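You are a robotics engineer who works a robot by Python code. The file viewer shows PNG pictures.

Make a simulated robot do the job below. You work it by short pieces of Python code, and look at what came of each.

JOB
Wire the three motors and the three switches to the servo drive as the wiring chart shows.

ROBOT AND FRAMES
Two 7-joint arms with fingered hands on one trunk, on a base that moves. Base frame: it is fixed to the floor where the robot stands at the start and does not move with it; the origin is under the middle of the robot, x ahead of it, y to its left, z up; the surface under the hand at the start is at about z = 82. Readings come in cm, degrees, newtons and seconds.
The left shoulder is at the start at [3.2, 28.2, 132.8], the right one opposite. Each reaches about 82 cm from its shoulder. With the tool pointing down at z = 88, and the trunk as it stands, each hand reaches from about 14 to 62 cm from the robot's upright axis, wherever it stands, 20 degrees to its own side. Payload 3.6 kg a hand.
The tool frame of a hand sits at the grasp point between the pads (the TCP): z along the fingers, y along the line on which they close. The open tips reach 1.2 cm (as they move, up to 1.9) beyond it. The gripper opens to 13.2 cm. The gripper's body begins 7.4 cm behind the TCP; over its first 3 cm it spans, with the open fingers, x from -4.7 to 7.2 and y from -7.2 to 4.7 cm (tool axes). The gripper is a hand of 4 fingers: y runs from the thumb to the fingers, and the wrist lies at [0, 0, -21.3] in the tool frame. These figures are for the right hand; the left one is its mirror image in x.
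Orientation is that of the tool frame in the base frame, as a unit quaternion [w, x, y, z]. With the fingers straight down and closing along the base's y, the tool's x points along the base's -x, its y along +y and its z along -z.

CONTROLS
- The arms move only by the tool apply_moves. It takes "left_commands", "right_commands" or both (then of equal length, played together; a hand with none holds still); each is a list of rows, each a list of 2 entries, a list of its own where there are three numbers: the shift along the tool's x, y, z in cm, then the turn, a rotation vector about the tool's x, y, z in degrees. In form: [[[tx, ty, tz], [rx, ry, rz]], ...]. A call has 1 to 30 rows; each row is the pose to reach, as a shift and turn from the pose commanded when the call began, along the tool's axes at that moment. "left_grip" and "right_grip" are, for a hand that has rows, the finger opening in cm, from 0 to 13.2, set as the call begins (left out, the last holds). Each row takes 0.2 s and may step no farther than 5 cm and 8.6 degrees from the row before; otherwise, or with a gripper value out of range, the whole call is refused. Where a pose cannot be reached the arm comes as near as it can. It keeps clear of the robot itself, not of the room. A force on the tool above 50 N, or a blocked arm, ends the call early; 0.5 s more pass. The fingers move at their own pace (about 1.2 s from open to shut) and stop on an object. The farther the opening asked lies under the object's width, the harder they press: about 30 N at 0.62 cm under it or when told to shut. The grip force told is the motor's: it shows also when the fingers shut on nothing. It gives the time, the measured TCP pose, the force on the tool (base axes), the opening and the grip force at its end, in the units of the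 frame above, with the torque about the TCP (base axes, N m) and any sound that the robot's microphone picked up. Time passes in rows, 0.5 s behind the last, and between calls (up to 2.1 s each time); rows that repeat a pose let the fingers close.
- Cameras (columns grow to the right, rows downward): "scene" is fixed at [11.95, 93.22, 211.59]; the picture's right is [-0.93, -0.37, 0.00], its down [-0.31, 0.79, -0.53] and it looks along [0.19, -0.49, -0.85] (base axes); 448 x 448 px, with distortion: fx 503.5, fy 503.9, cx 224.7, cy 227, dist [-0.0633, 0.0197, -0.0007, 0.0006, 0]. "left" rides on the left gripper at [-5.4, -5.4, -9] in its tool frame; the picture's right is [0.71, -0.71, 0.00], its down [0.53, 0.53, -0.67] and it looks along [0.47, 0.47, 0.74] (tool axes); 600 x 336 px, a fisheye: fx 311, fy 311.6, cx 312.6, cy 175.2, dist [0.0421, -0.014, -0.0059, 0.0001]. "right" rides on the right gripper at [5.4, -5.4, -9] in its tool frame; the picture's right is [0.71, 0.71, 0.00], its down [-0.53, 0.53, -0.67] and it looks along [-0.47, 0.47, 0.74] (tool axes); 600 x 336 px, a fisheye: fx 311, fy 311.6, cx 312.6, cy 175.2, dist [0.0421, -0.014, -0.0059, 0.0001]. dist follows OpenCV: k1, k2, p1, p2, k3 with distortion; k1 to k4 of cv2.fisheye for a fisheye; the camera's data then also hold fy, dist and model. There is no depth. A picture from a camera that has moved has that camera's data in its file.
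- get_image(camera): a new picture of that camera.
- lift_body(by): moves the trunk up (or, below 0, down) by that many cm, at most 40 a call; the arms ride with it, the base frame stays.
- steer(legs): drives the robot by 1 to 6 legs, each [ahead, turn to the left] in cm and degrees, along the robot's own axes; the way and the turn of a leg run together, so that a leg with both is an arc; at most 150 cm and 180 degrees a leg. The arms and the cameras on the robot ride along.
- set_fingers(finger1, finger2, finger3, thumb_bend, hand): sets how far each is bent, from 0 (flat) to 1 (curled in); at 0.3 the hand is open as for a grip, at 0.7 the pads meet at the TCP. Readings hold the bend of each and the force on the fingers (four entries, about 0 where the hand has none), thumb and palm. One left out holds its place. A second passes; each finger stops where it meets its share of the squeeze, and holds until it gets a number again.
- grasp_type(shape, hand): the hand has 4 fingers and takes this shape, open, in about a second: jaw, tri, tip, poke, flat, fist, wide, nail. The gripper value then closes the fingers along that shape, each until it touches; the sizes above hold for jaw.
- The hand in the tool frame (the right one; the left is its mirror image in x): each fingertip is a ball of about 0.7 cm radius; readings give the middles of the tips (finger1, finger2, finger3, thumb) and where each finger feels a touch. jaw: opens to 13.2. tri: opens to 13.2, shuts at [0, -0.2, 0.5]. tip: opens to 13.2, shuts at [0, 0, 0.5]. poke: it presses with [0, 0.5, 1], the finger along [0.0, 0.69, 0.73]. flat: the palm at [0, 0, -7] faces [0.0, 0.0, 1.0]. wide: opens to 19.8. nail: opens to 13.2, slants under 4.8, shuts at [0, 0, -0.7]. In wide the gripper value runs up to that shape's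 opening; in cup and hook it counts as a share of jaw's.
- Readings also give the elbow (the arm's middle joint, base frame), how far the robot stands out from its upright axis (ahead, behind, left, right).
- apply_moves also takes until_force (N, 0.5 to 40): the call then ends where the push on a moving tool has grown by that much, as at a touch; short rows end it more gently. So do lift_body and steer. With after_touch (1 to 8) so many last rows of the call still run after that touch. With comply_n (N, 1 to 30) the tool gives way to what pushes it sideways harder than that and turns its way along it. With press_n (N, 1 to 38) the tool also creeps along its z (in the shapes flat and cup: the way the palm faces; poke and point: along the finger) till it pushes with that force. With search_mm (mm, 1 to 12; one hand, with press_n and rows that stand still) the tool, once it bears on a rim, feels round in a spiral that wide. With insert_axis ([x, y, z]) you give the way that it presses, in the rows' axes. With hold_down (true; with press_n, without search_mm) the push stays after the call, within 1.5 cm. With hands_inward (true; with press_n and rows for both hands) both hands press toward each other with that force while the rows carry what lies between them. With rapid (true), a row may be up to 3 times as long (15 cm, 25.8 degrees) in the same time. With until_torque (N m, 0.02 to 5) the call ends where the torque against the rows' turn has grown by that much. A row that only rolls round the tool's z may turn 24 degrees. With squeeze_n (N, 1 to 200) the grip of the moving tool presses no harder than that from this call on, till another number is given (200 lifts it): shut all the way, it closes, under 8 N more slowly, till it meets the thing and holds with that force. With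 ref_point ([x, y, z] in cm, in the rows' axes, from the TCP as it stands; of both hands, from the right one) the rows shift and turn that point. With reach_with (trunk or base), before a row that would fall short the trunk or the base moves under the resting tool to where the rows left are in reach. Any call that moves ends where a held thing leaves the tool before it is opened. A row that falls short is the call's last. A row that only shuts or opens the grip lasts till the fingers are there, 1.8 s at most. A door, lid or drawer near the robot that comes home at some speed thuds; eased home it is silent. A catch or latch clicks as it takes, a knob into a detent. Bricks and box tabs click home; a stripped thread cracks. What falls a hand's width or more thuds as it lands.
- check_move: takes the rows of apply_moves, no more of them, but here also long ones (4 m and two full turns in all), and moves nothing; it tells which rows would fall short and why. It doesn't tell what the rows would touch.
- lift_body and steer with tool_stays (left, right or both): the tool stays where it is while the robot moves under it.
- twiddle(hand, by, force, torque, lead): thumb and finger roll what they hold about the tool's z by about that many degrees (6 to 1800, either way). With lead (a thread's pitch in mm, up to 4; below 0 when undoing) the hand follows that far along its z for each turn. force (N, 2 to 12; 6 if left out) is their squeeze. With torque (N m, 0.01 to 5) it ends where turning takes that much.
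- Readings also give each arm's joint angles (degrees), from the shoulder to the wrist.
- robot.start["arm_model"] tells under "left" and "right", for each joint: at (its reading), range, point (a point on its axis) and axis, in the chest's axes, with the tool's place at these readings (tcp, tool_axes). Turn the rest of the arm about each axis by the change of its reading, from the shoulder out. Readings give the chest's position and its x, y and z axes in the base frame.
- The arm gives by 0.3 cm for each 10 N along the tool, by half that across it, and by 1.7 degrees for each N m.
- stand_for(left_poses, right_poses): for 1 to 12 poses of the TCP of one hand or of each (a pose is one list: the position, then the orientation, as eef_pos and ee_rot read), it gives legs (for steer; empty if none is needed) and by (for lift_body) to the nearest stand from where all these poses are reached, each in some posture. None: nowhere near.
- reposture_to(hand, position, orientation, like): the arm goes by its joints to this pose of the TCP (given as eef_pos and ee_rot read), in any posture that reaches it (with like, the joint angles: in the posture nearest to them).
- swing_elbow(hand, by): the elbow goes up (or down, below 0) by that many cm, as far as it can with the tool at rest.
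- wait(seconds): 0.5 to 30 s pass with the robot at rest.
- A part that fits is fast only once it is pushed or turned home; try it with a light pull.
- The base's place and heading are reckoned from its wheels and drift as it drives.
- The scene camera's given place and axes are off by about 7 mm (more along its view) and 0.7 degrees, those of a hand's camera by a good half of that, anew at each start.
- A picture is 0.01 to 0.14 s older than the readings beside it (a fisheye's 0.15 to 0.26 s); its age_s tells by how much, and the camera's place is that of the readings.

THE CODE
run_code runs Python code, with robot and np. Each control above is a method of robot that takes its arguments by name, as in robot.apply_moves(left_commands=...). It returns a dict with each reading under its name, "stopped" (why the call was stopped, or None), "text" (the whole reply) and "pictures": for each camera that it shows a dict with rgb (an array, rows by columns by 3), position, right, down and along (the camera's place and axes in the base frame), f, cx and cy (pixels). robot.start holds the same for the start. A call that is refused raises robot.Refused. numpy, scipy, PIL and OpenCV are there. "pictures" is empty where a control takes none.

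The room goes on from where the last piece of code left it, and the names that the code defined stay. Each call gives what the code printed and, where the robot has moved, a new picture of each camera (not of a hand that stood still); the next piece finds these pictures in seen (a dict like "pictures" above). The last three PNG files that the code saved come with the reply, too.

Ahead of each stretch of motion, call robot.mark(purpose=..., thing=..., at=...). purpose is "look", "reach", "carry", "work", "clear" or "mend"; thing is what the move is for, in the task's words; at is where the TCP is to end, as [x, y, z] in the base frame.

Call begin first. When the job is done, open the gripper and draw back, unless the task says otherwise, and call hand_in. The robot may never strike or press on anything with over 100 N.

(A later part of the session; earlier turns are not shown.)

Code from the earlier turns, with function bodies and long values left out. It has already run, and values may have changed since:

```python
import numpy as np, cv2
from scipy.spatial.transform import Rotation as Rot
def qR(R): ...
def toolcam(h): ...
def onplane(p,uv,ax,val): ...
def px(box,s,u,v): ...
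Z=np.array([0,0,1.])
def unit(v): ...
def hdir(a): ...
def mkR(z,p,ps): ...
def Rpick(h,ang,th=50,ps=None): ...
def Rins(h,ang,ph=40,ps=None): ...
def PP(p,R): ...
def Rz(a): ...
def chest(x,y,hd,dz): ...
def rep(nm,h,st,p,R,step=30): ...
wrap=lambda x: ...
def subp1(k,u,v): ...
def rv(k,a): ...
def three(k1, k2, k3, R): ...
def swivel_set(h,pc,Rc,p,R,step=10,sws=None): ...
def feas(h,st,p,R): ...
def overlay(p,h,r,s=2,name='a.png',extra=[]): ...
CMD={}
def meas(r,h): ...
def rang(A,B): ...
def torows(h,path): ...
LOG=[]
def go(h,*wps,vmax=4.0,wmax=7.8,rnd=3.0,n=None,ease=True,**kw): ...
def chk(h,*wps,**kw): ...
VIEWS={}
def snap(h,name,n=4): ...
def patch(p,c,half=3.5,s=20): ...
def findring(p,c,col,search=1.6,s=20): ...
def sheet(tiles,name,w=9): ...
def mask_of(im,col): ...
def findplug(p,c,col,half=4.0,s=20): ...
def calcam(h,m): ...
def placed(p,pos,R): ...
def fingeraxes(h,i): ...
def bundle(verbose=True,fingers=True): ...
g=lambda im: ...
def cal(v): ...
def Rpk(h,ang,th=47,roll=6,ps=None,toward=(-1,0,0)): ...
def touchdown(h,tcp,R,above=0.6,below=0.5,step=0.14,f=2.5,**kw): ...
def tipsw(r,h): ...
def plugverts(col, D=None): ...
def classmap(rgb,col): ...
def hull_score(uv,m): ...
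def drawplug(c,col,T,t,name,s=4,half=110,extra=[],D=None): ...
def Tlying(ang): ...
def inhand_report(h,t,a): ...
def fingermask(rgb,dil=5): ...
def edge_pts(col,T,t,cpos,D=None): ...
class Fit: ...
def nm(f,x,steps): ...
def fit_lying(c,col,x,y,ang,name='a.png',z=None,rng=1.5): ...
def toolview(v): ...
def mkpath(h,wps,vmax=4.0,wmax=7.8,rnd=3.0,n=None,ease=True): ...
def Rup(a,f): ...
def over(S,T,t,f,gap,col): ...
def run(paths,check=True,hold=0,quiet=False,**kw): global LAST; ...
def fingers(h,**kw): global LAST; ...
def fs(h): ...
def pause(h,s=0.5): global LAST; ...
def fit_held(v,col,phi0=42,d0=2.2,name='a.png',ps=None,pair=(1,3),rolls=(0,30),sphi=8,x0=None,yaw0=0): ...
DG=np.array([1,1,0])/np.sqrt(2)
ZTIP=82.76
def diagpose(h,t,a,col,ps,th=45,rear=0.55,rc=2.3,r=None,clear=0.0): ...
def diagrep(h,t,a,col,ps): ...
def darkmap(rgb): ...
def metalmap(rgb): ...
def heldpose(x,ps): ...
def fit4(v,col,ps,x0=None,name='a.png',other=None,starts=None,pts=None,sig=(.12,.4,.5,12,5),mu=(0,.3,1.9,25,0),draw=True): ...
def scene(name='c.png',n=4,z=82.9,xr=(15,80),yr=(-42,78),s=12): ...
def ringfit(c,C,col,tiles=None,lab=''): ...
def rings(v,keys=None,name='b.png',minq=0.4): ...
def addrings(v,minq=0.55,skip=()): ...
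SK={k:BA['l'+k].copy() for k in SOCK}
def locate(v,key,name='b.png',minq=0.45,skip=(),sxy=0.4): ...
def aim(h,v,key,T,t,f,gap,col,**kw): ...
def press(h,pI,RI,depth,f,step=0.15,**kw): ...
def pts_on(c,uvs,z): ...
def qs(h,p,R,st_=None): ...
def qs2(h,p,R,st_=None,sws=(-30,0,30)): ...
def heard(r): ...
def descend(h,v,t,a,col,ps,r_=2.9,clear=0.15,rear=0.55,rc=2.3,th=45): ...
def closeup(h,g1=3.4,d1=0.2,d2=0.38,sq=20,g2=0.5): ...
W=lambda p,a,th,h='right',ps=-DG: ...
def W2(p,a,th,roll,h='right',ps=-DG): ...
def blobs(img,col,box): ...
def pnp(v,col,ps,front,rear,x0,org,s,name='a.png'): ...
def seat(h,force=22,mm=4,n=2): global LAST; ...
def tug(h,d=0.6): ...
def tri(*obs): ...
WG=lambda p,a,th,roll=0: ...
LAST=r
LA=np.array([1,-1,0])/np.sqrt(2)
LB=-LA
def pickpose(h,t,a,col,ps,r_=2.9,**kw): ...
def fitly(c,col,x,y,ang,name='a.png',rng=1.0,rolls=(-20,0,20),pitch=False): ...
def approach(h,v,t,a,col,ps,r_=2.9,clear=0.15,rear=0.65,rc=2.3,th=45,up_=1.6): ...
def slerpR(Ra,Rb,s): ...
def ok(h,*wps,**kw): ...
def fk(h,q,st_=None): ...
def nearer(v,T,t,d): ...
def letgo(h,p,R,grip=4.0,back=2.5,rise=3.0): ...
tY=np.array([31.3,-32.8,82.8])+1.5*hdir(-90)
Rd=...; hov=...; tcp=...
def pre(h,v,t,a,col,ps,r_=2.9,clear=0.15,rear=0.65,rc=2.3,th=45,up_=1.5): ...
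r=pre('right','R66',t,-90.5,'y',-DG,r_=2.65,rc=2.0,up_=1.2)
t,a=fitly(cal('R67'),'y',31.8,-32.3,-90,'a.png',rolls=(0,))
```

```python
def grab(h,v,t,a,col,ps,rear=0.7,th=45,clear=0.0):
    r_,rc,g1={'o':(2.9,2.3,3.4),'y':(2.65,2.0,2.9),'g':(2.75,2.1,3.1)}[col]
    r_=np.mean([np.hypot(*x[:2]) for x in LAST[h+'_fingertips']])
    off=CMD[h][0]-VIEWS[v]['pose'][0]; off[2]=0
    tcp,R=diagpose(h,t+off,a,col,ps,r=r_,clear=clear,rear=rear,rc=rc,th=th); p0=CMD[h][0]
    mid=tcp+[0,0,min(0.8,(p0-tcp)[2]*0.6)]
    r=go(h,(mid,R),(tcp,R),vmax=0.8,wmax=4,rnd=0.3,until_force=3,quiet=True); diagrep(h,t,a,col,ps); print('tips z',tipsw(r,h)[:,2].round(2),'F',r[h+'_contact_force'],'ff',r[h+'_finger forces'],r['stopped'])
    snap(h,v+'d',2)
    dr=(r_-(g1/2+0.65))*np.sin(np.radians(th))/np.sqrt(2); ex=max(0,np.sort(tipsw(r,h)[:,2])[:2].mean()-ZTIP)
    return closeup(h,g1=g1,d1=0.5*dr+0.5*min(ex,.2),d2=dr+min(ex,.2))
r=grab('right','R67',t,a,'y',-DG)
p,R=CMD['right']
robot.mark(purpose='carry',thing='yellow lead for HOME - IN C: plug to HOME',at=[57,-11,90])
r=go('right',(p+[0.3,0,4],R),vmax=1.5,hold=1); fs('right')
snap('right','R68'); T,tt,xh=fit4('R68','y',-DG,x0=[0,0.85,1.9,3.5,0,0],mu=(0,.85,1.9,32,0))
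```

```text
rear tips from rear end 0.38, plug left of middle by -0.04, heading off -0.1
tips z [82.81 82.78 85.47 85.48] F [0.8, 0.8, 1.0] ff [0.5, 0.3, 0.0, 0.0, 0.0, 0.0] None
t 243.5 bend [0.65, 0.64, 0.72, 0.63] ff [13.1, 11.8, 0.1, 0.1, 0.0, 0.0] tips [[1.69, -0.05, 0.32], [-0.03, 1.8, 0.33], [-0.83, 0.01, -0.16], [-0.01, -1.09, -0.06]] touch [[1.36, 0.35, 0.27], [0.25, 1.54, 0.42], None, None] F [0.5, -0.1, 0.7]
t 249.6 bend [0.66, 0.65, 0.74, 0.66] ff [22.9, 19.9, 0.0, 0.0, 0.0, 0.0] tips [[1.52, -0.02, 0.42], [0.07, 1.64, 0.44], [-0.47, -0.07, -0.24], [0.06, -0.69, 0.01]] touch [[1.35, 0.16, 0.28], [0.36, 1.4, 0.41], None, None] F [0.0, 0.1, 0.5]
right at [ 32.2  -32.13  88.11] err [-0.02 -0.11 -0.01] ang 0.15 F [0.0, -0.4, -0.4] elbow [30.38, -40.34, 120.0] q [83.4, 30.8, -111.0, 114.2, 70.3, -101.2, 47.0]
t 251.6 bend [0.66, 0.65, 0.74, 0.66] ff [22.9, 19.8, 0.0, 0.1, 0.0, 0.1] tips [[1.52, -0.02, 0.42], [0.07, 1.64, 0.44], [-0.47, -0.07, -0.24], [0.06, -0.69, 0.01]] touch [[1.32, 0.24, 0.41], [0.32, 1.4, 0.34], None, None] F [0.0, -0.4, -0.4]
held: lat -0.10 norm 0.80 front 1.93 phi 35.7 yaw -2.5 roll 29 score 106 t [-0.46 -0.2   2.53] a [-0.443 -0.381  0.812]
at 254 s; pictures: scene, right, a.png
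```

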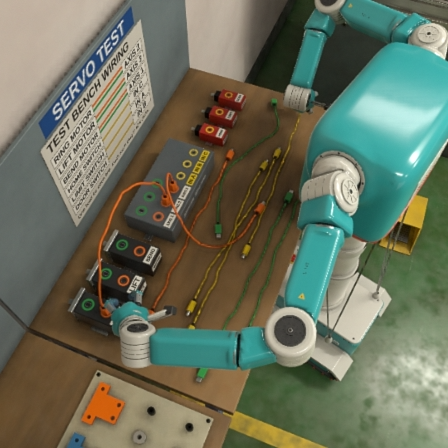

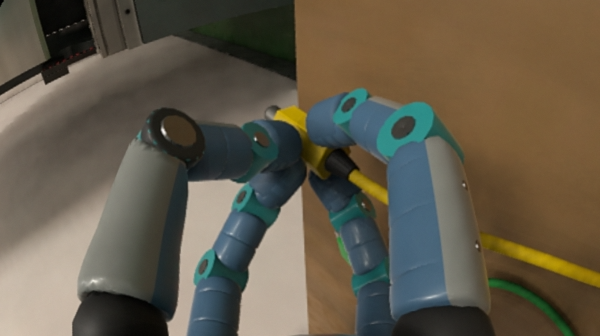

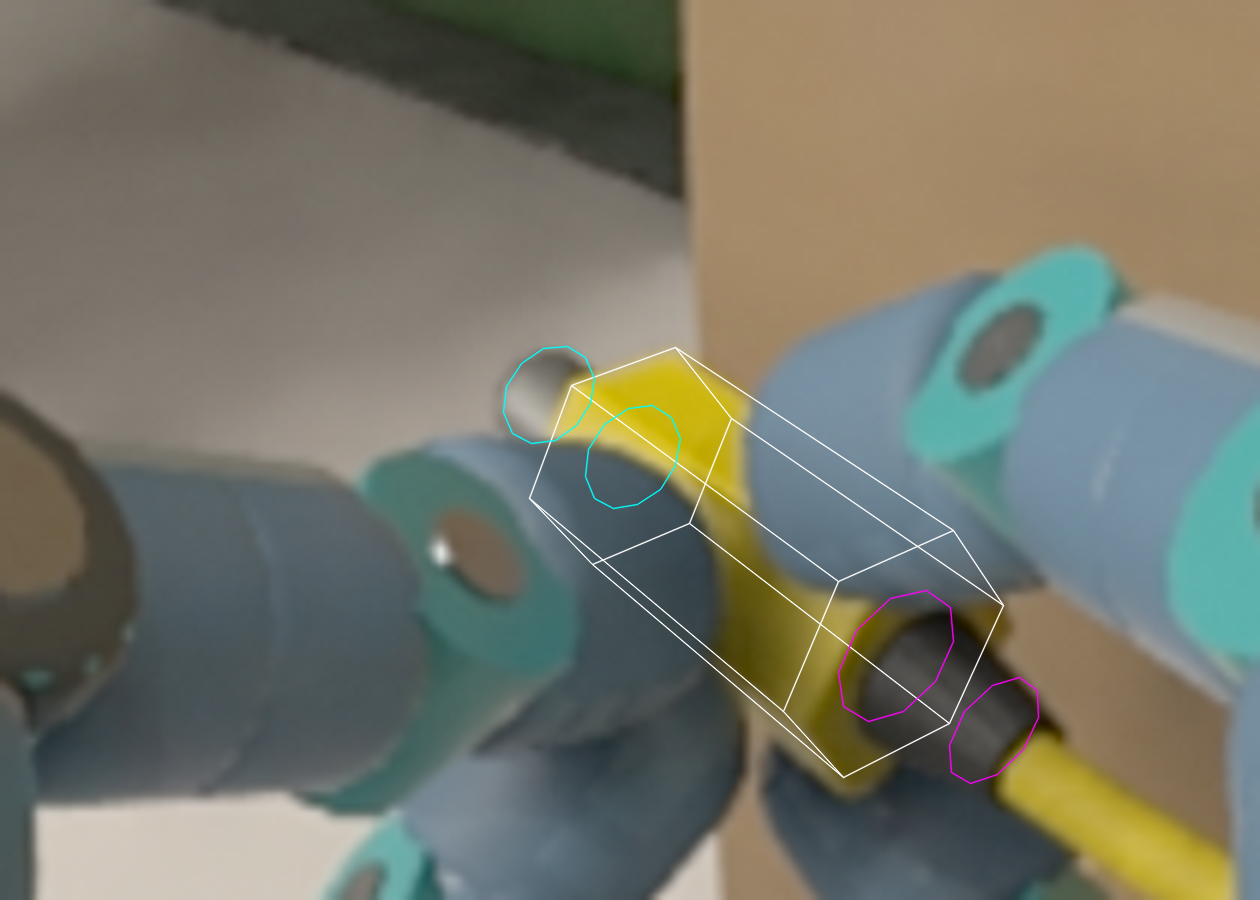

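```python
def closeup(h,g1=3.4,d1=0.2,d2=0.38,sq=20,g2=0.5):
    p,R=CMD[h]
    r=run({h:[(p-d1*Z,R),(p-d2*Z,R)]},**{h+'_grip':g1},squeeze_n=sq,quiet=True); fs(h)
    p,R=CMD[h]
    r=run({h:[(p,R)]},**{h+'_grip':g2},quiet=True); fs(h); return r
def latfix(v,T,t,ps,k=0.7):
    ps=np.array(ps,float); lat=np.cross(Z,ps); tp=VIEWS[v]['tips']; rear=tp[np.argsort(tp@ps)[:2]]; m=rear.mean(0)
    a=T[:,2]; q=t+a*((m-t)@a); u=unit(q-toolview(v)['position']); d=((q-m)@lat)/(u@lat)*k
    print('latfix: nearer by %.2f; pinch %.2f behind the front'%(d,(t-d*u-m)@a)); return t-np.clip(d,-0.15,0.35)*u
OFFR=np.array([0.5,0.6,0])
fI=55; pE,RE=over(SK['HOME']+OFFR,T,latfix('R68',T,tt,-DG),fI,2.0,'y'); p,R=CMD['right']
wps=[(np.array([37,-29,99.]),slerpR(R,RE,0.35)),(pE+[-5,-4,7],slerpR(R,RE,0.92)),(pE,RE)]
print(ok('right',*wps,(pE-[0,0,3.5],RE)))
r=go('right',*wps,vmax=3.2,wmax=6,hold=1); fs('right'); heard(r)
snap('right','R69'); T,tt,xh=fit4('R69','y',-DG,x0=xh,mu=(0,.85,1.9,32,0)); tm=latfix('R69',T,tt,-DG)
p,R,S_=aim('right','R69','HOME',T,tm,fI,0.4,'y',sxy=0.8)
```

```text
latfix: nearer by 0.06; pinch 2.61 behind the front
every row is in reach
right at [ 57.59 -10.29  91.35] err [ 0.12 -0.03 -0.14] ang 0.33 F [0.9, 0.0, -0.8] elbow [29.54, -39.78, 114.93] q [71.6, 27.5, -76.6, 77.0, 83.1, -43.9, 39.4]
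t 261.3 bend [0.66, 0.65, 0.74, 0.66] ff [22.8, 20.4, 0.1, 0.1, 0.1, 0.0] tips [[1.52, -0.02, 0.42], [0.07, 1.64, 0.44], [-0.47, -0.07, -0.24], [0.06, -0.69, 0.01]] touch [[1.35, 0.22, 0.3], [0.32, 1.48, 0.4], None, None] F [0.9, 0.0, -0.8]
held: lat -0.10 norm 0.78 front 1.80 phi 37.0 yaw -0.1 roll 33 score 127 t [-0.4  -0.25  2.41] a [-0.426 -0.425  0.799]
latfix: nearer by 0.10; pinch 2.48 behind the front
HOME off [0.04 0.27 0.  ] r 1.302 0.889 q 1.00
shift [ 0.1   0.27 -0.1 ] cost 0.4
tip - socket [0.32 0.31 2.1 ] tilt 2.9 [-2.8  0.6]
at 264 s; pictures: scene, right, a.png, b.png
```

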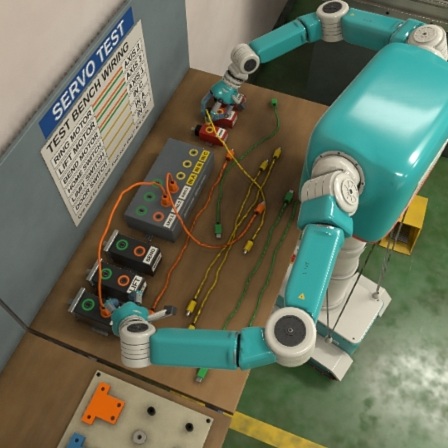

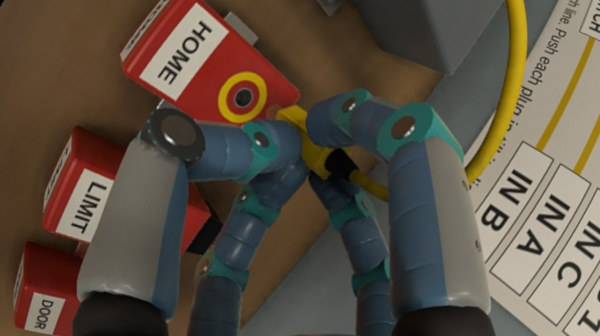

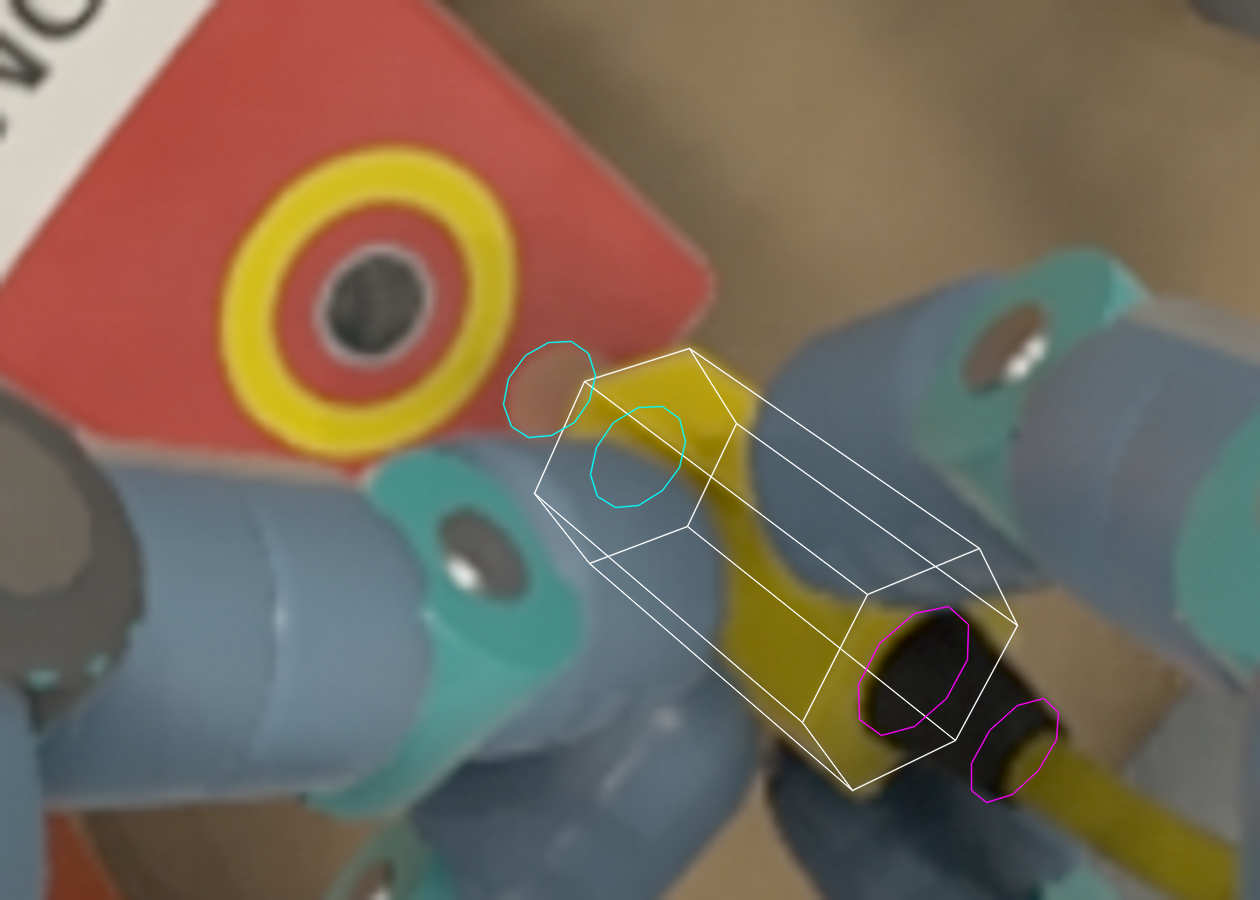

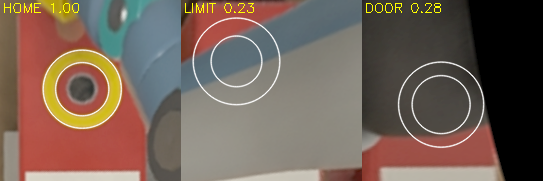

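```python
def insert(h,S_,T,tm,fI,col,what,force=22,mm=4,gap=0.25):
    pI,RI=over(S_,T,tm,fI,gap,col)
    robot.mark(purpose='work',thing=what,at=(pI-[0,0,1.2+gap]).round(1).tolist())
    r=go(h,(pI+[0,0,0.5],RI),(pI,RI),vmax=0.8,wmax=3,rnd=0.3,quiet=True)
    r=seat(h,force,mm); return r
r=insert('right',S_,T,tm,fI,'y','yellow plug into HOME')
if 'snap' in r['text'] or 'click' in r['text']: p,R=tug('right',0.6)
```

```text
[ 57.09 -10.76  87.93] moved [ 0.02 -0.19 -1.75] stopped stopped in row 2 (right hand): it sank and bears again, or is held from two sides; the commanded pose is now the measured one
t 273.7 bend [0.66, 0.65, 0.74, 0.66] ff [22.2, 18.9, 0.1, 0.0, 0.0, 0.1] tips [[1.59, -0.04, 0.34], [-0.03, 1.49, 0.39], [-0.47, -0.07, -0.24], [0.06, -0.69, 0.01]] touch [[1.32, 0.15, 0.42], [0.36, 1.29, 0.44], None, None] F [-1.0, -0.3, 3.4]
HEARD heard: snap
tug: rose 0.06 F [-1.0, 0.9, -6.6] ff [23.6, 19.6, 0.1, 0.0, 0.1, 0.0]
at 275 s; pictures: scene, right
```

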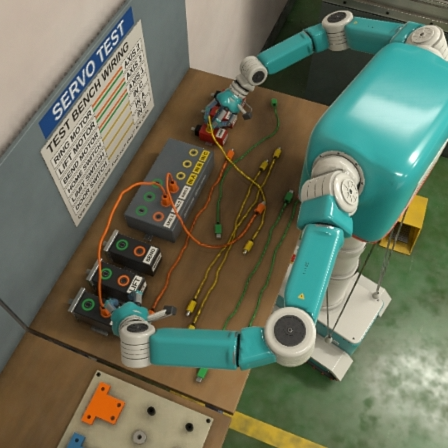

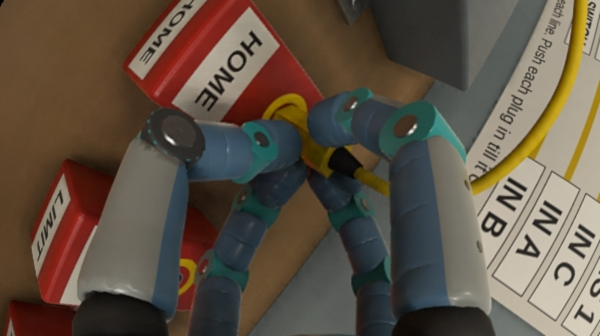

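```python
robot.mark(purpose='clear',thing='yellow plug in HOME',at=[48,-23,101])
w=letgo('right',p,R,grip=3.6)
r=go('right',w,(np.array([48,-23,101.]),R),vmax=3.2); fs('right'); heard(r)
snap('right','R70',2); c=scene('c.png')
```

```text
t 277.9 bend [0.58, 0.59, 0.59, 0.59] ff [0.1, 0.1, 0.0, 0.1, 0.0, 0.0] tips [[2.55, 0.0, 0.53], [0.0, 2.51, 0.54], [-2.51, 0.01, 0.44], [-0.02, -2.46, 0.49]] touch None F [0.2, -0.3, 0.2]
right at [ 48.   -22.81 100.67] err [-0.    0.19 -0.33] ang 0.15 F [-0.3, -0.2, 0.6] elbow [17.66, -54.09, 119.31] q [63.8, 62.1, -67.5, 112.3, 87.4, -40.2, 34.5]
t 280.1 bend [0.59, 0.59, 0.59, 0.59] ff [0.1, 0.0, 0.0, 0.0, 0.0, 0.0] tips [[2.47, -0.02, 0.52], [0.0, 2.51, 0.54], [-2.51, 0.01, 0.44], [-0.02, -2.46, 0.49]] touch None F [-0.3, -0.2, 0.6]
at 280 s; pictures: scene, right, c.png
```

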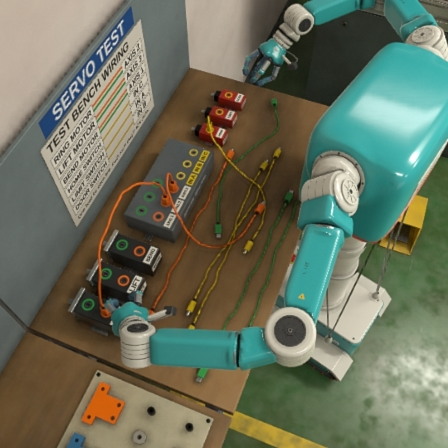

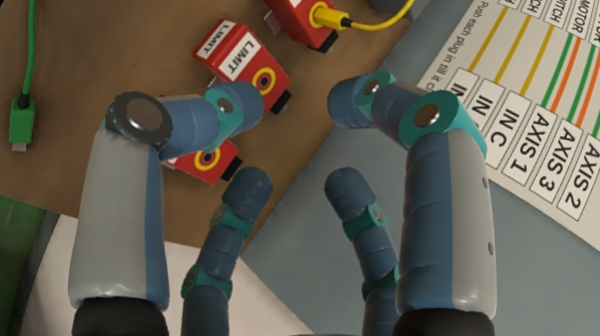

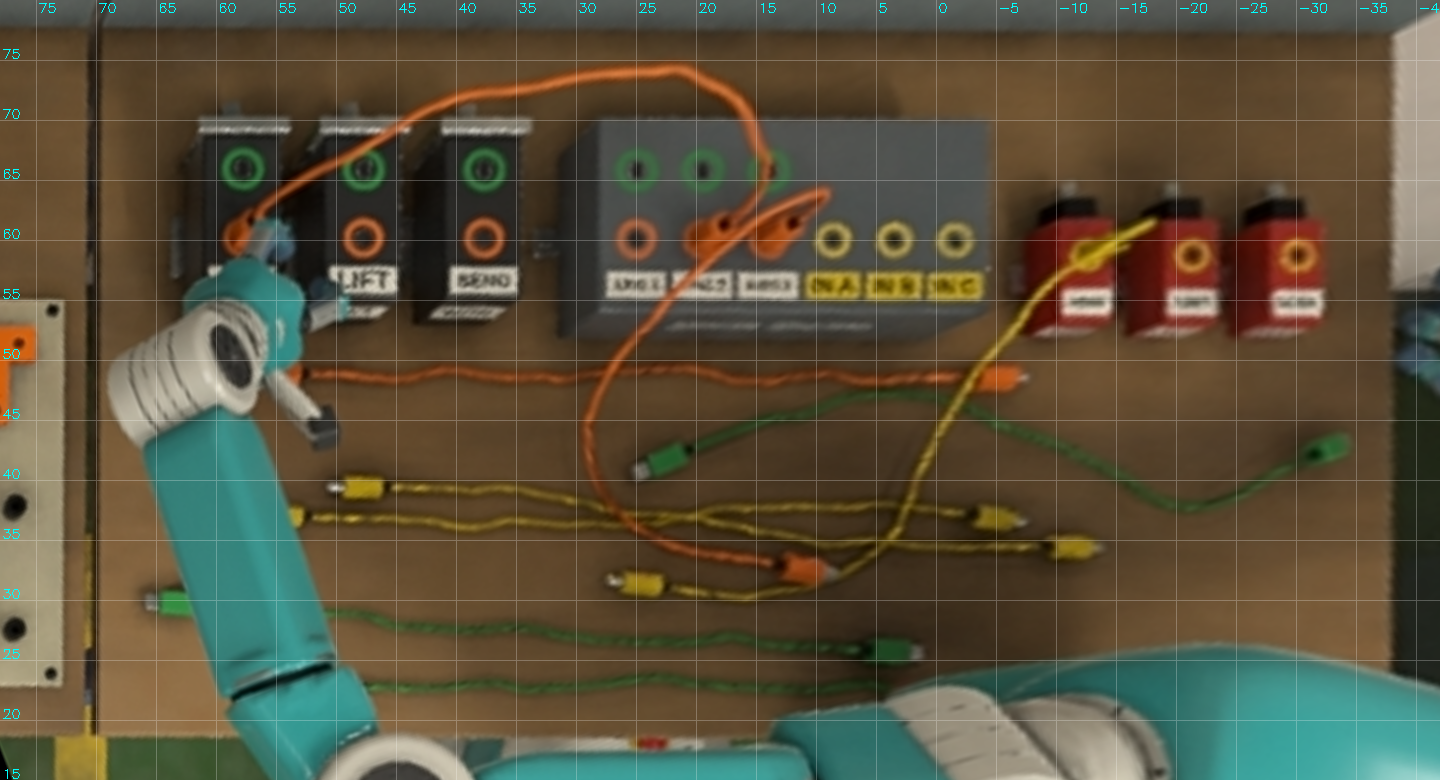

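```python
tY=np.array([31.5,24.7,82.8])+1.5*hdir(83)
tcp,Rd=diagpose('right',tY,83,'y',DG,r=2.65,clear=0.1,rc=2.0); hov=tcp-5.5*Rd[:,2]+[0,0,1.3]
T0,t0=heldpose([0,0.8,1.8,3.6,0,0],DG)
print(qs2('right',tcp,Rd))
def Wf(p,f,T): return np.array(p,float),Rup(T[:,2],f)
pE,RE=over(SK['C'],T0,t0,20,2,'y'); print(qs2('right',pE,RE))
ap=[(np.array([37,-3,102.]),slerpR(CMD['right'][1],Rd,0.5)),(hov,Rd)]
car=[(np.array([33,16,100.]),slerpR(Rd,Rup(T0[:,2],-97),0.3)),(np.array([45,2,118.]),slerpR(Rd,Rup(T0[:,2],-70),0.7)),Wf([57,-5,125],-35,T0),Wf([60,-1,119],20,T0),(pE,RE)]
for p,R in car: print(p,qs2('right',p,R,sws=(0,30,60)))
print(ok('right',*ap,(tcp,Rd))); print(ok('right',*ap,(tcp,Rd),*car))
```

```text
d51 -30:[56, -14, -84, 76, 49, -43, 49] 0:[76, -14, -97, 76, 55, -28, 69] 30:[97, -18, -110, 76, 43, -12, 106]
d51 -30:[67, 0, -60, 74, 35, -73, -90] 0:[84, 6, -81, 74, 52, -60, -75] 30:[102, 6, -102, 74, 68, -44, -64]
[ 33.  16. 100.] d47 0:[95, -4, -73, 89, 84, -69, 58] 30:[116, -1, -89, 89, 106, -47, 56] 60:[137, -3, -104, 89, 143, -29, 36]
[ 45.   2. 118.] d56 0:[114, -1, -57, 57, 88, -113, 9]! 30:[127, 4, -80, 57, 114, -99, 6] 60:[141, 4, -104, 57, 140, -87, -3]
[ 57.  -5. 125.] d58 0:[117, 1, -56, 44, 61, -107, -55] 30:[128, 4, -82, 44, 89, -95, -52] 60:[138, 4, -107, 44, 117, -84, -55]
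[ 60.  -1. 119.] d54 0:[105, 14, -63, 65, 76, -75, -95] 30:[120, 18, -89, 65, 101, -59, -95] 60:[135, 15, -114, 65, 133, -44, -105]
[56.71911201  2.51153247 94.33282395] d51 0:[84, 6, -81, 74, 52, -60, -75] 30:[102, 6, -102, 74, 68, -44, -64] 60:[118, -1, -122, 74, 86, -25, -56]
right hand would fall short: row 15, 16, 17, 18 (row 15: the arm would meet the robot's body; short by 2.5 cm and 0.0 degrees; the
right hand would fall short: row 8, 9, 10, 11, 12, 13, 14, 15, 16, 17, 18, 19, 20, 21, 22, 23, 24, 25 (row 8: the arm would meet t
at 280 s; pictures: scene
```

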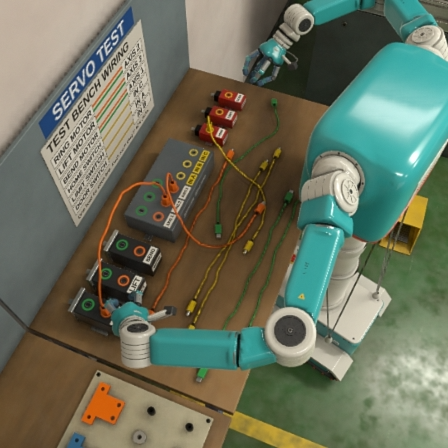

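```python
print(LAST['left_joint angles'])
for nm_,ps in (('LA',LA),('LB',LB)):
    tcp,Rd=diagpose('left',tY,83,'y',ps,r=2.65,clear=0.1,rc=2.0); hov=tcp-5.5*Rd[:,2]+[0,0,1.3]
    T0,t0=heldpose([0,0.8,1.8,3.6,0,0],ps); print(nm_,qs2('left',tcp,Rd,sws=(0,30,60)))
    pE,RE=over(SK['C'],T0,t0,20,2,'y')
    ap=[(np.array([42,38,103.]),slerpR(CMD['left'][1],Rd,0.5)),(hov+[2,2,5],slerpR(CMD['left'][1],Rd,0.95)),(hov,Rd)]
    car=[(np.array([33,16,100.]),slerpR(Rd,Rup(T0[:,2],-97),0.3)),(np.array([45,4,117.]),slerpR(Rd,Rup(T0[:,2],-80),0.9)),Wf([57,-5,124],-45,T0),Wf([60,-1,119],15,T0),(pE,RE)]
    for p,R in car: print(p,qs2('left',p,R,sws=(0,30,60)))
    print(ok('left',*ap,(tcp,Rd))); print(ok('left',*ap,(tcp,Rd),*car))
```

```text
[-48.6, 75.2, 40.4, 81.3, 128.8, -64.5, -30.3]
LA d32 0:[61, 37, -102, 128, 72, -114, 77]! 30:[85, 26, -123, 128, 84, -87, 83] 60:[105, 9, -139, 128, 96, -59, 83]
[ 33.  16. 100.] d25 0:[78, 46, -72, 142, 97, -107, 76]! 30:[110, 48, -101, 142, 104, -79, 70]! 60:[138, 37, -125, 142, 117, -51, 59]!
[ 45.   4. 117.] d34 0:[90, 67, -57, 123, 106, -73, 58] 30:[-49, 143, 74, 123, 125, -49, 45]! 60:[161, 56, -144, 123, 165, -33, 10]!
[ 57.  -5. 124.] d45 0:[101, 48, -61, 95, 86, -80, 88] 30:[126, 52, -96, 95, 107, -58, 85] 60:[149, 44, -129, 95, 137, -38, 69]
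[ 60.  -1. 119.] d48 0:[99, 33, -63, 87, 66, -110, 141] 30:[120, 38, -93, 87, 89, -89, 146] 60:[140, 32, -121, 87, 111, -68, 142]
[56.71911201  2.51153247 94.33282395] d43 0:[76, 32, -79, 101, 48, -100, 164] 30:[99, 31, -105, 101, 66, -80, 177]! 60:[119, 21, -129, 101, 82, -57, -176]!
left hand would fall short: row 9, 10, 11, 12, 13, 14, 15, 16, 17, 18, 19 (row 9: joint 1, 4 at its end (1 is at the shoulder); sh
left hand would fall short: row 5, 6, 7, 8, 9, 10, 11, 12, 13, 15, 16, 17, 18, 19, 20, 21, 22, 23, 24, 25 (row 5: joint 1, 4 at it
LB d32 0:[61, 37, -102, 128, 72, -114, -103]! 30:[85, 26, -123, 128, 84, -87, -97] 60:[105, 9, -139, 128, 96, -59, -97]
[ 33.  16. 100.] d25 0:[78, 46, -72, 142, 97, -107, -104]! 30:[110, 48, -101, 142, 104, -79, -110]! 60:[138, 37, -125, 142, 117, -51, -121]!
[ 45.   4. 117.] d34 0:[90, 67, -57, 123, 106, -73, -122] 30:[-49, 143, 74, 123, 125, -49, -135]! 60:[161, 56, -144, 123, 165, -33, -170]!
[ 57.  -5. 124.] d45 0:[101, 48, -61, 95, 86, -80, -92] 30:[126, 52, -96, 95, 107, -58, -95] 60:[149, 44, -129, 95, 137, -38, -111]
[ 60.  -1. 119.] d48 0:[99, 33, -63, 87, 66, -110, -39] 30:[120, 38, -93, 87, 89, -89, -34] 60:[140, 32, -121, 87, 111, -68, -38]
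[56.71911201  2.51153247 94.33282395] d43 0:[76, 32, -79, 101, 48, -100, -16] 30:[99, 31, -105, 101, 66, -80, -3] 60:[119, 21, -129, 101, 82, -57, 4]
left hand would fall short: row 7, 8, 9, 10, 11, 12, 13, 14, 15, 16, 17, 18, 19, 20, 21, 22, 23 (row 7: joint 1, 4 at its end (1 i
left hand would fall short: row 4, 5, 6, 7, 8, 9, 10, 11, 12, 13, 14, 15, 16, 17, 18, 19, 20, 21, 22, 23, 24, 25, 26, 27 (row 4: j
at 280 s; pictures: scene
```

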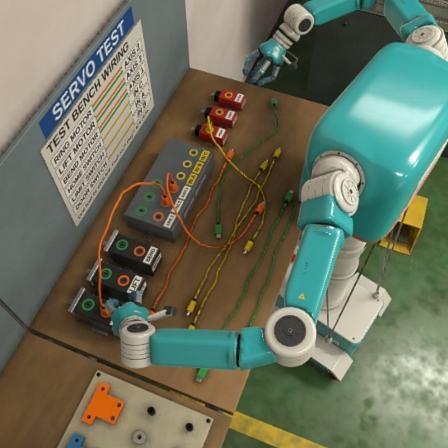

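```python
def jpath(h,p,R,sw):
    d,res=swivel_set(h,np.array(LAST['chest position']),np.array(LAST['chest axes']).T,p,R,sws=(sw,)); q1=res[0][1]; q0=np.array(LAST[h+'_joint angles'])
    print('to',q1.round(0))
    for s in np.linspace(0,1,8):
        pp,RR,e=fk(h,q0+(q1-q0)*s); print(' tcp',pp.round(0),'z',RR[:,2].round(2),'elbow',e.round(0))
    return q1
def Rq4(R): q=Rot.from_matrix(R).as_quat(); return [float(q[3]),float(q[0]),float(q[1]),float(q[2])]
def repost(h,p,R,q1):
    global LAST
    r=robot.reposture_to(hand=h,position=[float(x) for x in p],orientation=Rq4(R),like=[float(x) for x in q1]); LAST=r; LOG.append(r['text'])
    for hh in ('left','right'):
        if hh==h or np.linalg.norm(meas(r,hh)[0]-CMD[hh][0])>0.6: CMD[hh]=meas(r,hh)
    print(h,CMD[h][0].round(2),r[h+'_joint angles'],r['stopped'],r['t']); heard(r); return r
ps=LB; tcp,Rd=diagpose('left',tY,83,'y',ps,r=2.65,clear=0.1,rc=2.0); hov=tcp-5.5*Rd[:,2]+[0,0,1.3]
q1=jpath('left',hov+[1.5,0,4],Rd,28)
```

```text
to [  96.   31. -110.  131.   99.  -94. -102.]
 tcp [ 49.  60. 101.] z [ 0.51 -0.48 -0.71] elbow [ 12.  59. 120.]
 tcp [50. 46. 93.] z [ 0.28 -0.72 -0.64] elbow [ 16.  58. 113.]
 tcp [49. 30. 91.] z [-0.05 -0.84 -0.53] elbow [ 22.  55. 107.]
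 tcp [44. 16. 92.] z [-0.42 -0.76 -0.5 ] elbow [ 30.  50. 105.]
 tcp [36.  8. 94.] z [-0.67 -0.46 -0.58] elbow [ 38.  43. 106.]
 tcp [30.  7. 94.] z [-0.67 -0.02 -0.74] elbow [ 44.  36. 111.]
 tcp [29. 12. 93.] z [-0.37  0.41 -0.84] elbow [ 48.  29. 118.]
 tcp [34. 19. 96.] z [ 0.09  0.7  -0.71] elbow [ 48.  23. 127.]
at 280 s; pictures: none, as the robot has not moved
```

```python
R0c=CMD['left'][1]
for nm_,ps in (('LA',LA),('LB',LB)):
    tcp,Rd=diagpose('left',tY,83,'y',ps,r=2.65,clear=0.1,rc=2.0); hov=tcp-5.5*Rd[:,2]+[0,0,1.3]
    for k,w in enumerate([[([54,48,104],0.35),([48,30,104],0.75)],[([52,45,103],0.2),([46,25,101],0.55)],[([50,52,100],0.5),([44,38,97],0.9)],[([45,45,94],0.4),([38,30,92],0.8)]]):
        ap=[(np.array(p,float),slerpR(R0c,Rd,s)) for p,s in w]+[(hov,Rd)]
        print(nm_,k,ok('left',*ap,(tcp,Rd)))
```

```text
LA 0 every row is in reach
LA 1 every row is in reach
LA 2 every row is in reach
LA 3 every row is in reach
LB 0 left hand would fall short: row 12, 13, 14, 15, 16, 17, 18, 19, 20, 21, 22, 23, 24 (row 12: joint 1, 4, 7 at its end (1 is at the 
LB 1 left hand would fall short: row 7, 8, 9, 10, 11, 12, 13, 14, 15, 16, 17, 18, 19, 20, 21, 22 (row 7: joint 1, 4 at its end (1 is at
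LB 2 left hand would fall short: row 14, 15, 16, 17, 18, 19, 20, 21, 22, 23, 24, 25, 26 (row 14: joint 4, 6 at its end (1 is at the sho
LB 3 left hand would fall short: row 9, 10, 11, 12, 13, 14, 15, 16, 17, 18, 19, 20, 21, 22 (row 9: joint 4 at its end (1 is at the shou
at 280 s; pictures: scene
```

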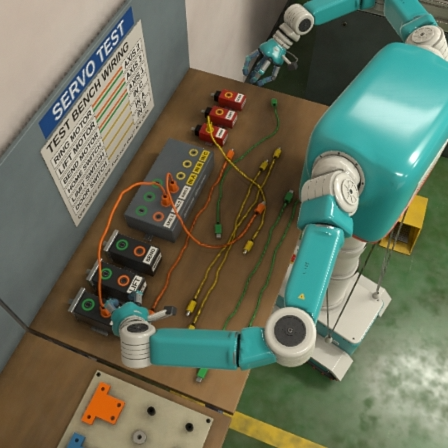

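```python
ps=LA; tcp,Rd=diagpose('left',tY,83,'y',ps,r=2.65,clear=0.1,rc=2.0); hov=tcp-4.5*Rd[:,2]+[0,0,0.8]
T0,t0=heldpose([0,0.8,1.8,3.6,0,0],ps); pE,RE=over(SK['C'],T0,t0,3,2,'y')
ap=[(np.array(p,float),slerpR(R0c,Rd,s)) for p,s in [([46,48,99],0.45),([39,32,96],0.85)]]+[(hov,Rd)]
car=[(np.array([35,17,97.]),slerpR(Rd,Rup(T0[:,2],-97),0.2)),(np.array([46,3,116.]),slerpR(Rd,Rup(T0[:,2],-80),0.9)),Wf([57,-5,124],-45,T0),Wf([60,0,119],5,T0),(pE,RE)]
print(ok('left',*ap,(tcp,Rd),*car,(pE-[0,0,3.5],RE)))
robot.mark(purpose='reach',thing='yellow lead for HOME - IN C: free plug',at=tcp.round(1).tolist())
r=go('left',*ap,left_grip=4.0,hold=1); fs('left')
snap('left','L71'); t,a=fitly(cal('L71'),'y',31.5,24.7,83,'a.png',rolls=(-20,0,20))
```

```text
left hand would fall short: row 7, 8, 9, 10, 11, 12, 13, 14, 15, 16, 17, 18, 19, 20, 21, 22, 23, 24, 25 (row 7: joint 1, 2 at its 
NOT RUN: left hand would fall short: row 12, 13, 14, 15, 16, 17, 18, 19 (row 12: joint 1, 2 at its end (1 is at the shoulder); short by 0.8 cm and 2.0 degrees; another posture of the arm reaches the last pose; with reach_with the robot looks for a place from which the rows are in reach)
left fingertips at the last pose, as now bent (base frame): [[29.3, 20.4, 86.5], [33.0, 19.9, 86.6], [33.3, 22.5, 89.2], [29.7, 22.9, 89.2]]
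Traceback (most recent call last):
  File "code130", line 7, in <module>
    r=go('left',*ap,left_grip=4.0,hold=1); fs('left')
  File "code16", line 52, in go
    return run({h:mkpath(h,wps,vmax,wmax,rnd,n,ease)},**kw)
  File "code35", line 10, in run
    if 'fall short' in c['text']: print('NOT RUN:',c['text']); raise RuntimeError('short')
                                                               ^^^^^^^^^^^^^^^^^^^^^^^^^^^
RuntimeError: short
at 280 s; pictures: scene
```

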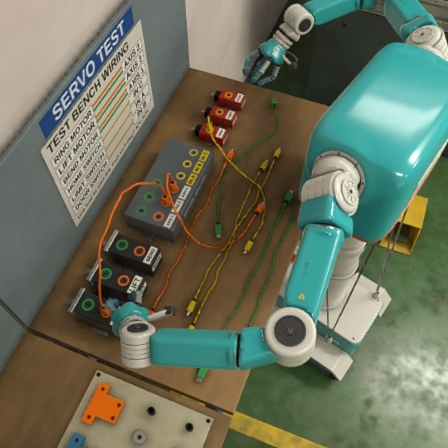

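```python
for k,w in enumerate([[([45,45,94],0.4),([38,30,92],0.8)],[([52,45,103],0.2),([46,25,101],0.55)],[([49,46,97],0.25),([42,30,95],0.65)]]):
    ap=[(np.array(p,float),slerpR(R0c,Rd,s)) for p,s in w]+[(hov,Rd)]
    print(k,ok('left',*ap),'|',ok('left',*ap,(tcp,Rd),*car,(pE-[0,0,3.5],RE)))
```

```text
0 every row is in reach | left hand would fall short: row 6 (row 6: joint 4, 6 at its end (1 is at the shoulder); short by 4.4 cm and 10.0 degrees; another 
1 every row is in reach | every row is in reach
2 every row is in reach | every row is in reach
at 280 s; pictures: scene
```

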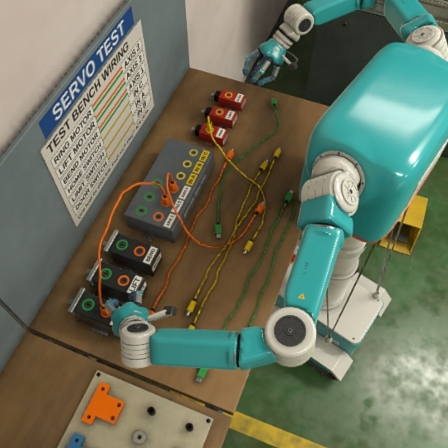

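```python
r=go('left',*ap,left_grip=4.0,hold=1); fs('left')
snap('left','L71'); t,a=fitly(cal('L71'),'y',31.5,24.7,83,'a.png',rolls=(-20,0,20))
```

```text
left at [31.34 21.25 88.35] err [ 0.28  0.15 -0.17] ang 0.46 F [0.3, -0.8, -0.3] elbow [46.47, 27.83, 112.46] q [68.1, 31.9, -102.4, 128.7, 80.7, -111.6, 82.6]
t 284.6 bend [0.57, 0.58, 0.58, 0.57] ff [0.0, 0.0, 0.1, 0.1, 0.0, 0.0] tips [[-2.71, -0.03, 0.64], [0.09, 2.69, 0.42], [2.73, -0.07, 0.55], [0.06, -2.61, 0.54]] touch None F [0.3, -0.8, -0.3]
plug centre [31.69 24.48] z 82.86 ang 82.6 roll -13  score 165
at 285 s; pictures: scene, left, a.png
```

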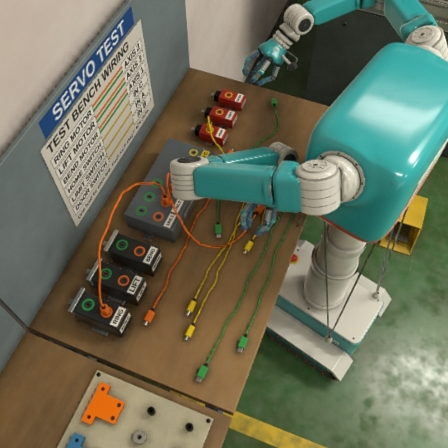

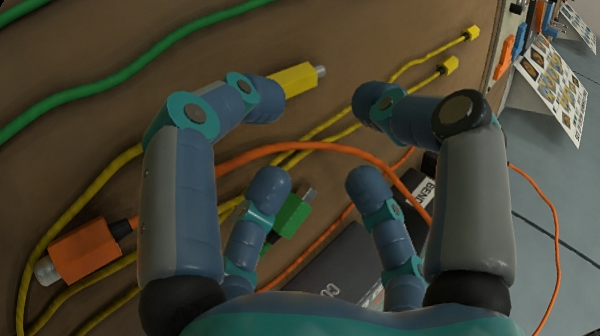

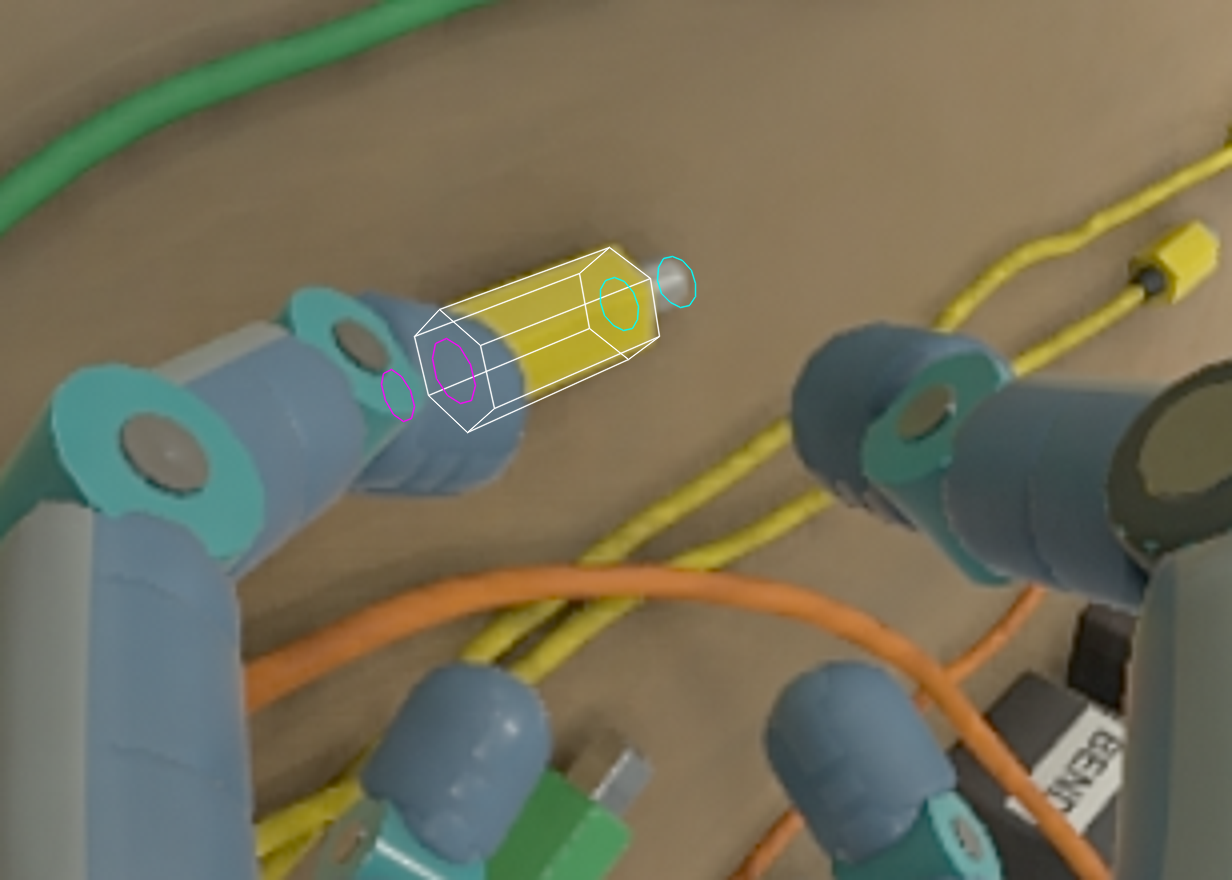

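```python
def grab(h,v,t,a,col,ps,rear=0.8,th=45,clear=0.0,f=4,close=True):
    r_,rc,g1={'o':(2.9,2.3,3.4),'y':(2.65,2.0,2.9),'g':(2.75,2.1,3.1)}[col]
    r_=np.mean([np.hypot(*x[:2]) for x in LAST[h+'_fingertips']])
    off=CMD[h][0]-VIEWS[v]['pose'][0]; off[2]=0
    tcp,R=diagpose(h,t+off,a,col,ps,r=r_,clear=clear,rear=rear,rc=rc,th=th); p0=CMD[h][0]
    if (p0-tcp)[2]>2: r=go(h,(tcp+[0,0,1.6]-0.4*hdir(a),R),(tcp+[0,0,0.7],R),vmax=1.8,wmax=4,rnd=0.6,ease=False,quiet=True)
    r=go(h,(tcp,R),vmax=0.45,wmax=4,until_force=f,quiet=True); diagrep(h,t,a,col,ps); print('tips z',tipsw(r,h)[:,2].round(2),'F',r[h+'_contact_force'],'ff',r[h+'_finger forces'],r['stopped'])
    snap(h,v+'d',2)
    if close: return shut(h,col,th)
def shut(h,col,th=45):
    g1={'o':3.4,'y':2.9,'g':3.1}[col]; r_=np.mean([np.hypot(*x[:2]) for x in LAST[h+'_fingertips']])
    dr=(r_-(g1/2+0.65))*np.sin(np.radians(th))/np.sqrt(2); ex=np.clip(np.sort(tipsw(LAST,h)[:,2])[:2].mean()-ZTIP,-0.15,0.2)
    return closeup(h,g1=g1,d1=0.5*dr+0.5*ex,d2=dr+ex)
grab('left','L71',t,a,'y',LA,close=False)
t2,a2=fitly(cal('L71d'),'y',31.7,24.5,83,'a.png',rng=0.5); diagrep('left',t2,a2,'y',LA)
```

```text
rear tips from rear end 0.34, plug left of middle by 0.06, heading off -0.2
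tips z [82.82 83.01 85.62 85.57] F [0.4, 0.4, 1.7] ff [0.1, 0.1, 0.0, 0.0, 0.0, 0.0] stopped in row 4 (left hand): the force on the tool changed by as much as was asked; the commanded pose now lies on the row's line, as far along as the tool got
plug centre [31.72 24.88] z 82.79 ang 86.0 roll -1  score 176
rear tips from rear end -0.06, plug left of middle by 0.03, heading off 3.1
at 287 s; pictures: scene, left, a.png
```

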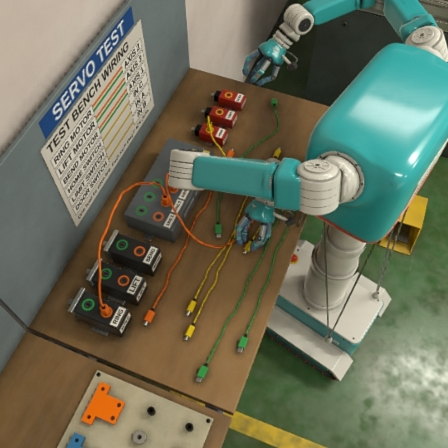

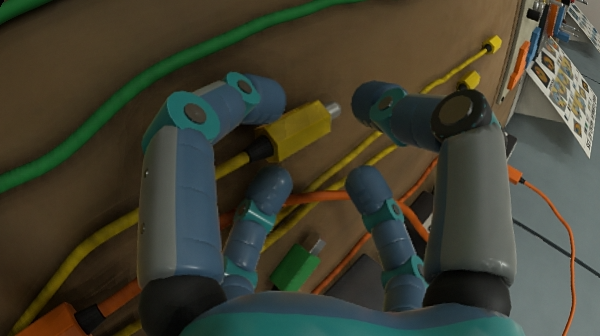

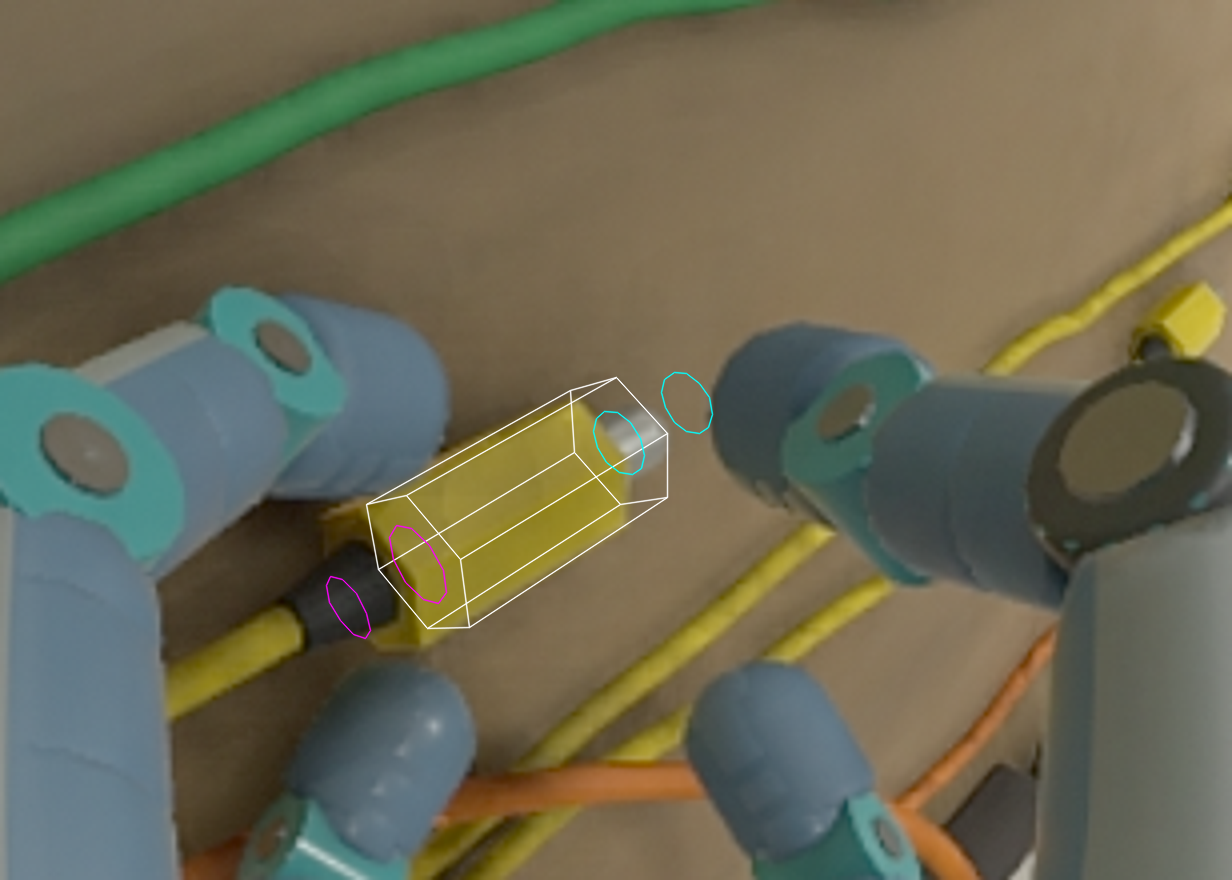

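```python
r=shut('left','y')
p,R=CMD['left']
robot.mark(purpose='carry',thing='yellow lead for HOME - IN C: plug to IN C',at=[57,2.9,92.5])
r=go('left',(p+[-0.8,-1.5,3.5],R),vmax=1.5,hold=1); fs('left')
snap('left','L72'); T,tt,xh=fit4('L72','y',LA,x0=[0,0.8,1.8,3.6,0,1.5],mu=(0,.8,1.8,35,0)); tm=latfix('L72',T,tt,LA)
```

```text
t 287.9 bend [0.66, 0.66, 0.76, 0.64] ff [17.9, 17.7, 0.1, 0.0, 0.0, 0.1] tips [[-1.62, -0.02, 0.32], [0.02, 1.62, 0.35], [0.19, -0.01, -0.47], [0.0, -0.9, -0.1]] touch [[-1.41, 0.44, 0.73], [-0.41, 1.34, 0.75], None, None] F [2.6, -1.2, 3.1]
t 293.4 bend [0.64, 0.66, 0.74, 0.66] ff [24.1, 22.5, 0.0, 0.0, 0.1, 0.0] tips [[-1.8, -0.03, 0.46], [0.03, 1.39, 0.41], [0.31, -0.03, -0.25], [0.0, -0.7, 0.02]] touch [[-1.51, 0.18, 0.4], [-0.3, 1.22, 0.5], None, None] F [0.2, -0.9, 1.2]
left at [30.75 22.49 87.67] err [-0.08 -0.01 -0.04] ang 0.51 F [0.2, 0.4, -0.6] elbow [47.47, 24.36, 116.45] q [79.1, 28.6, -114.7, 130.9, 83.5, -97.7, 85.7]
t 295.8 bend [0.64, 0.66, 0.74, 0.66] ff [24.2, 22.8, 0.0, 0.0, 0.0, 0.0] tips [[-1.8, -0.03, 0.46], [0.03, 1.39, 0.41], [0.31, -0.03, -0.25], [0.0, -0.7, 0.02]] touch [[-1.53, 0.23, 0.38], [-0.3, 1.13, 0.46], None, None] F [0.2, 0.4, -0.6]
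held: lat 0.04 norm 1.09 front 2.11 phi 42.1 yaw -4.0 roll 56 score 94 t [ 0.35 -0.5   2.79] a [ 0.423 -0.522  0.74 ]
latfix: nearer by 0.28; pinch 2.74 behind the front
at 298 s; pictures: scene, left, a.png
```

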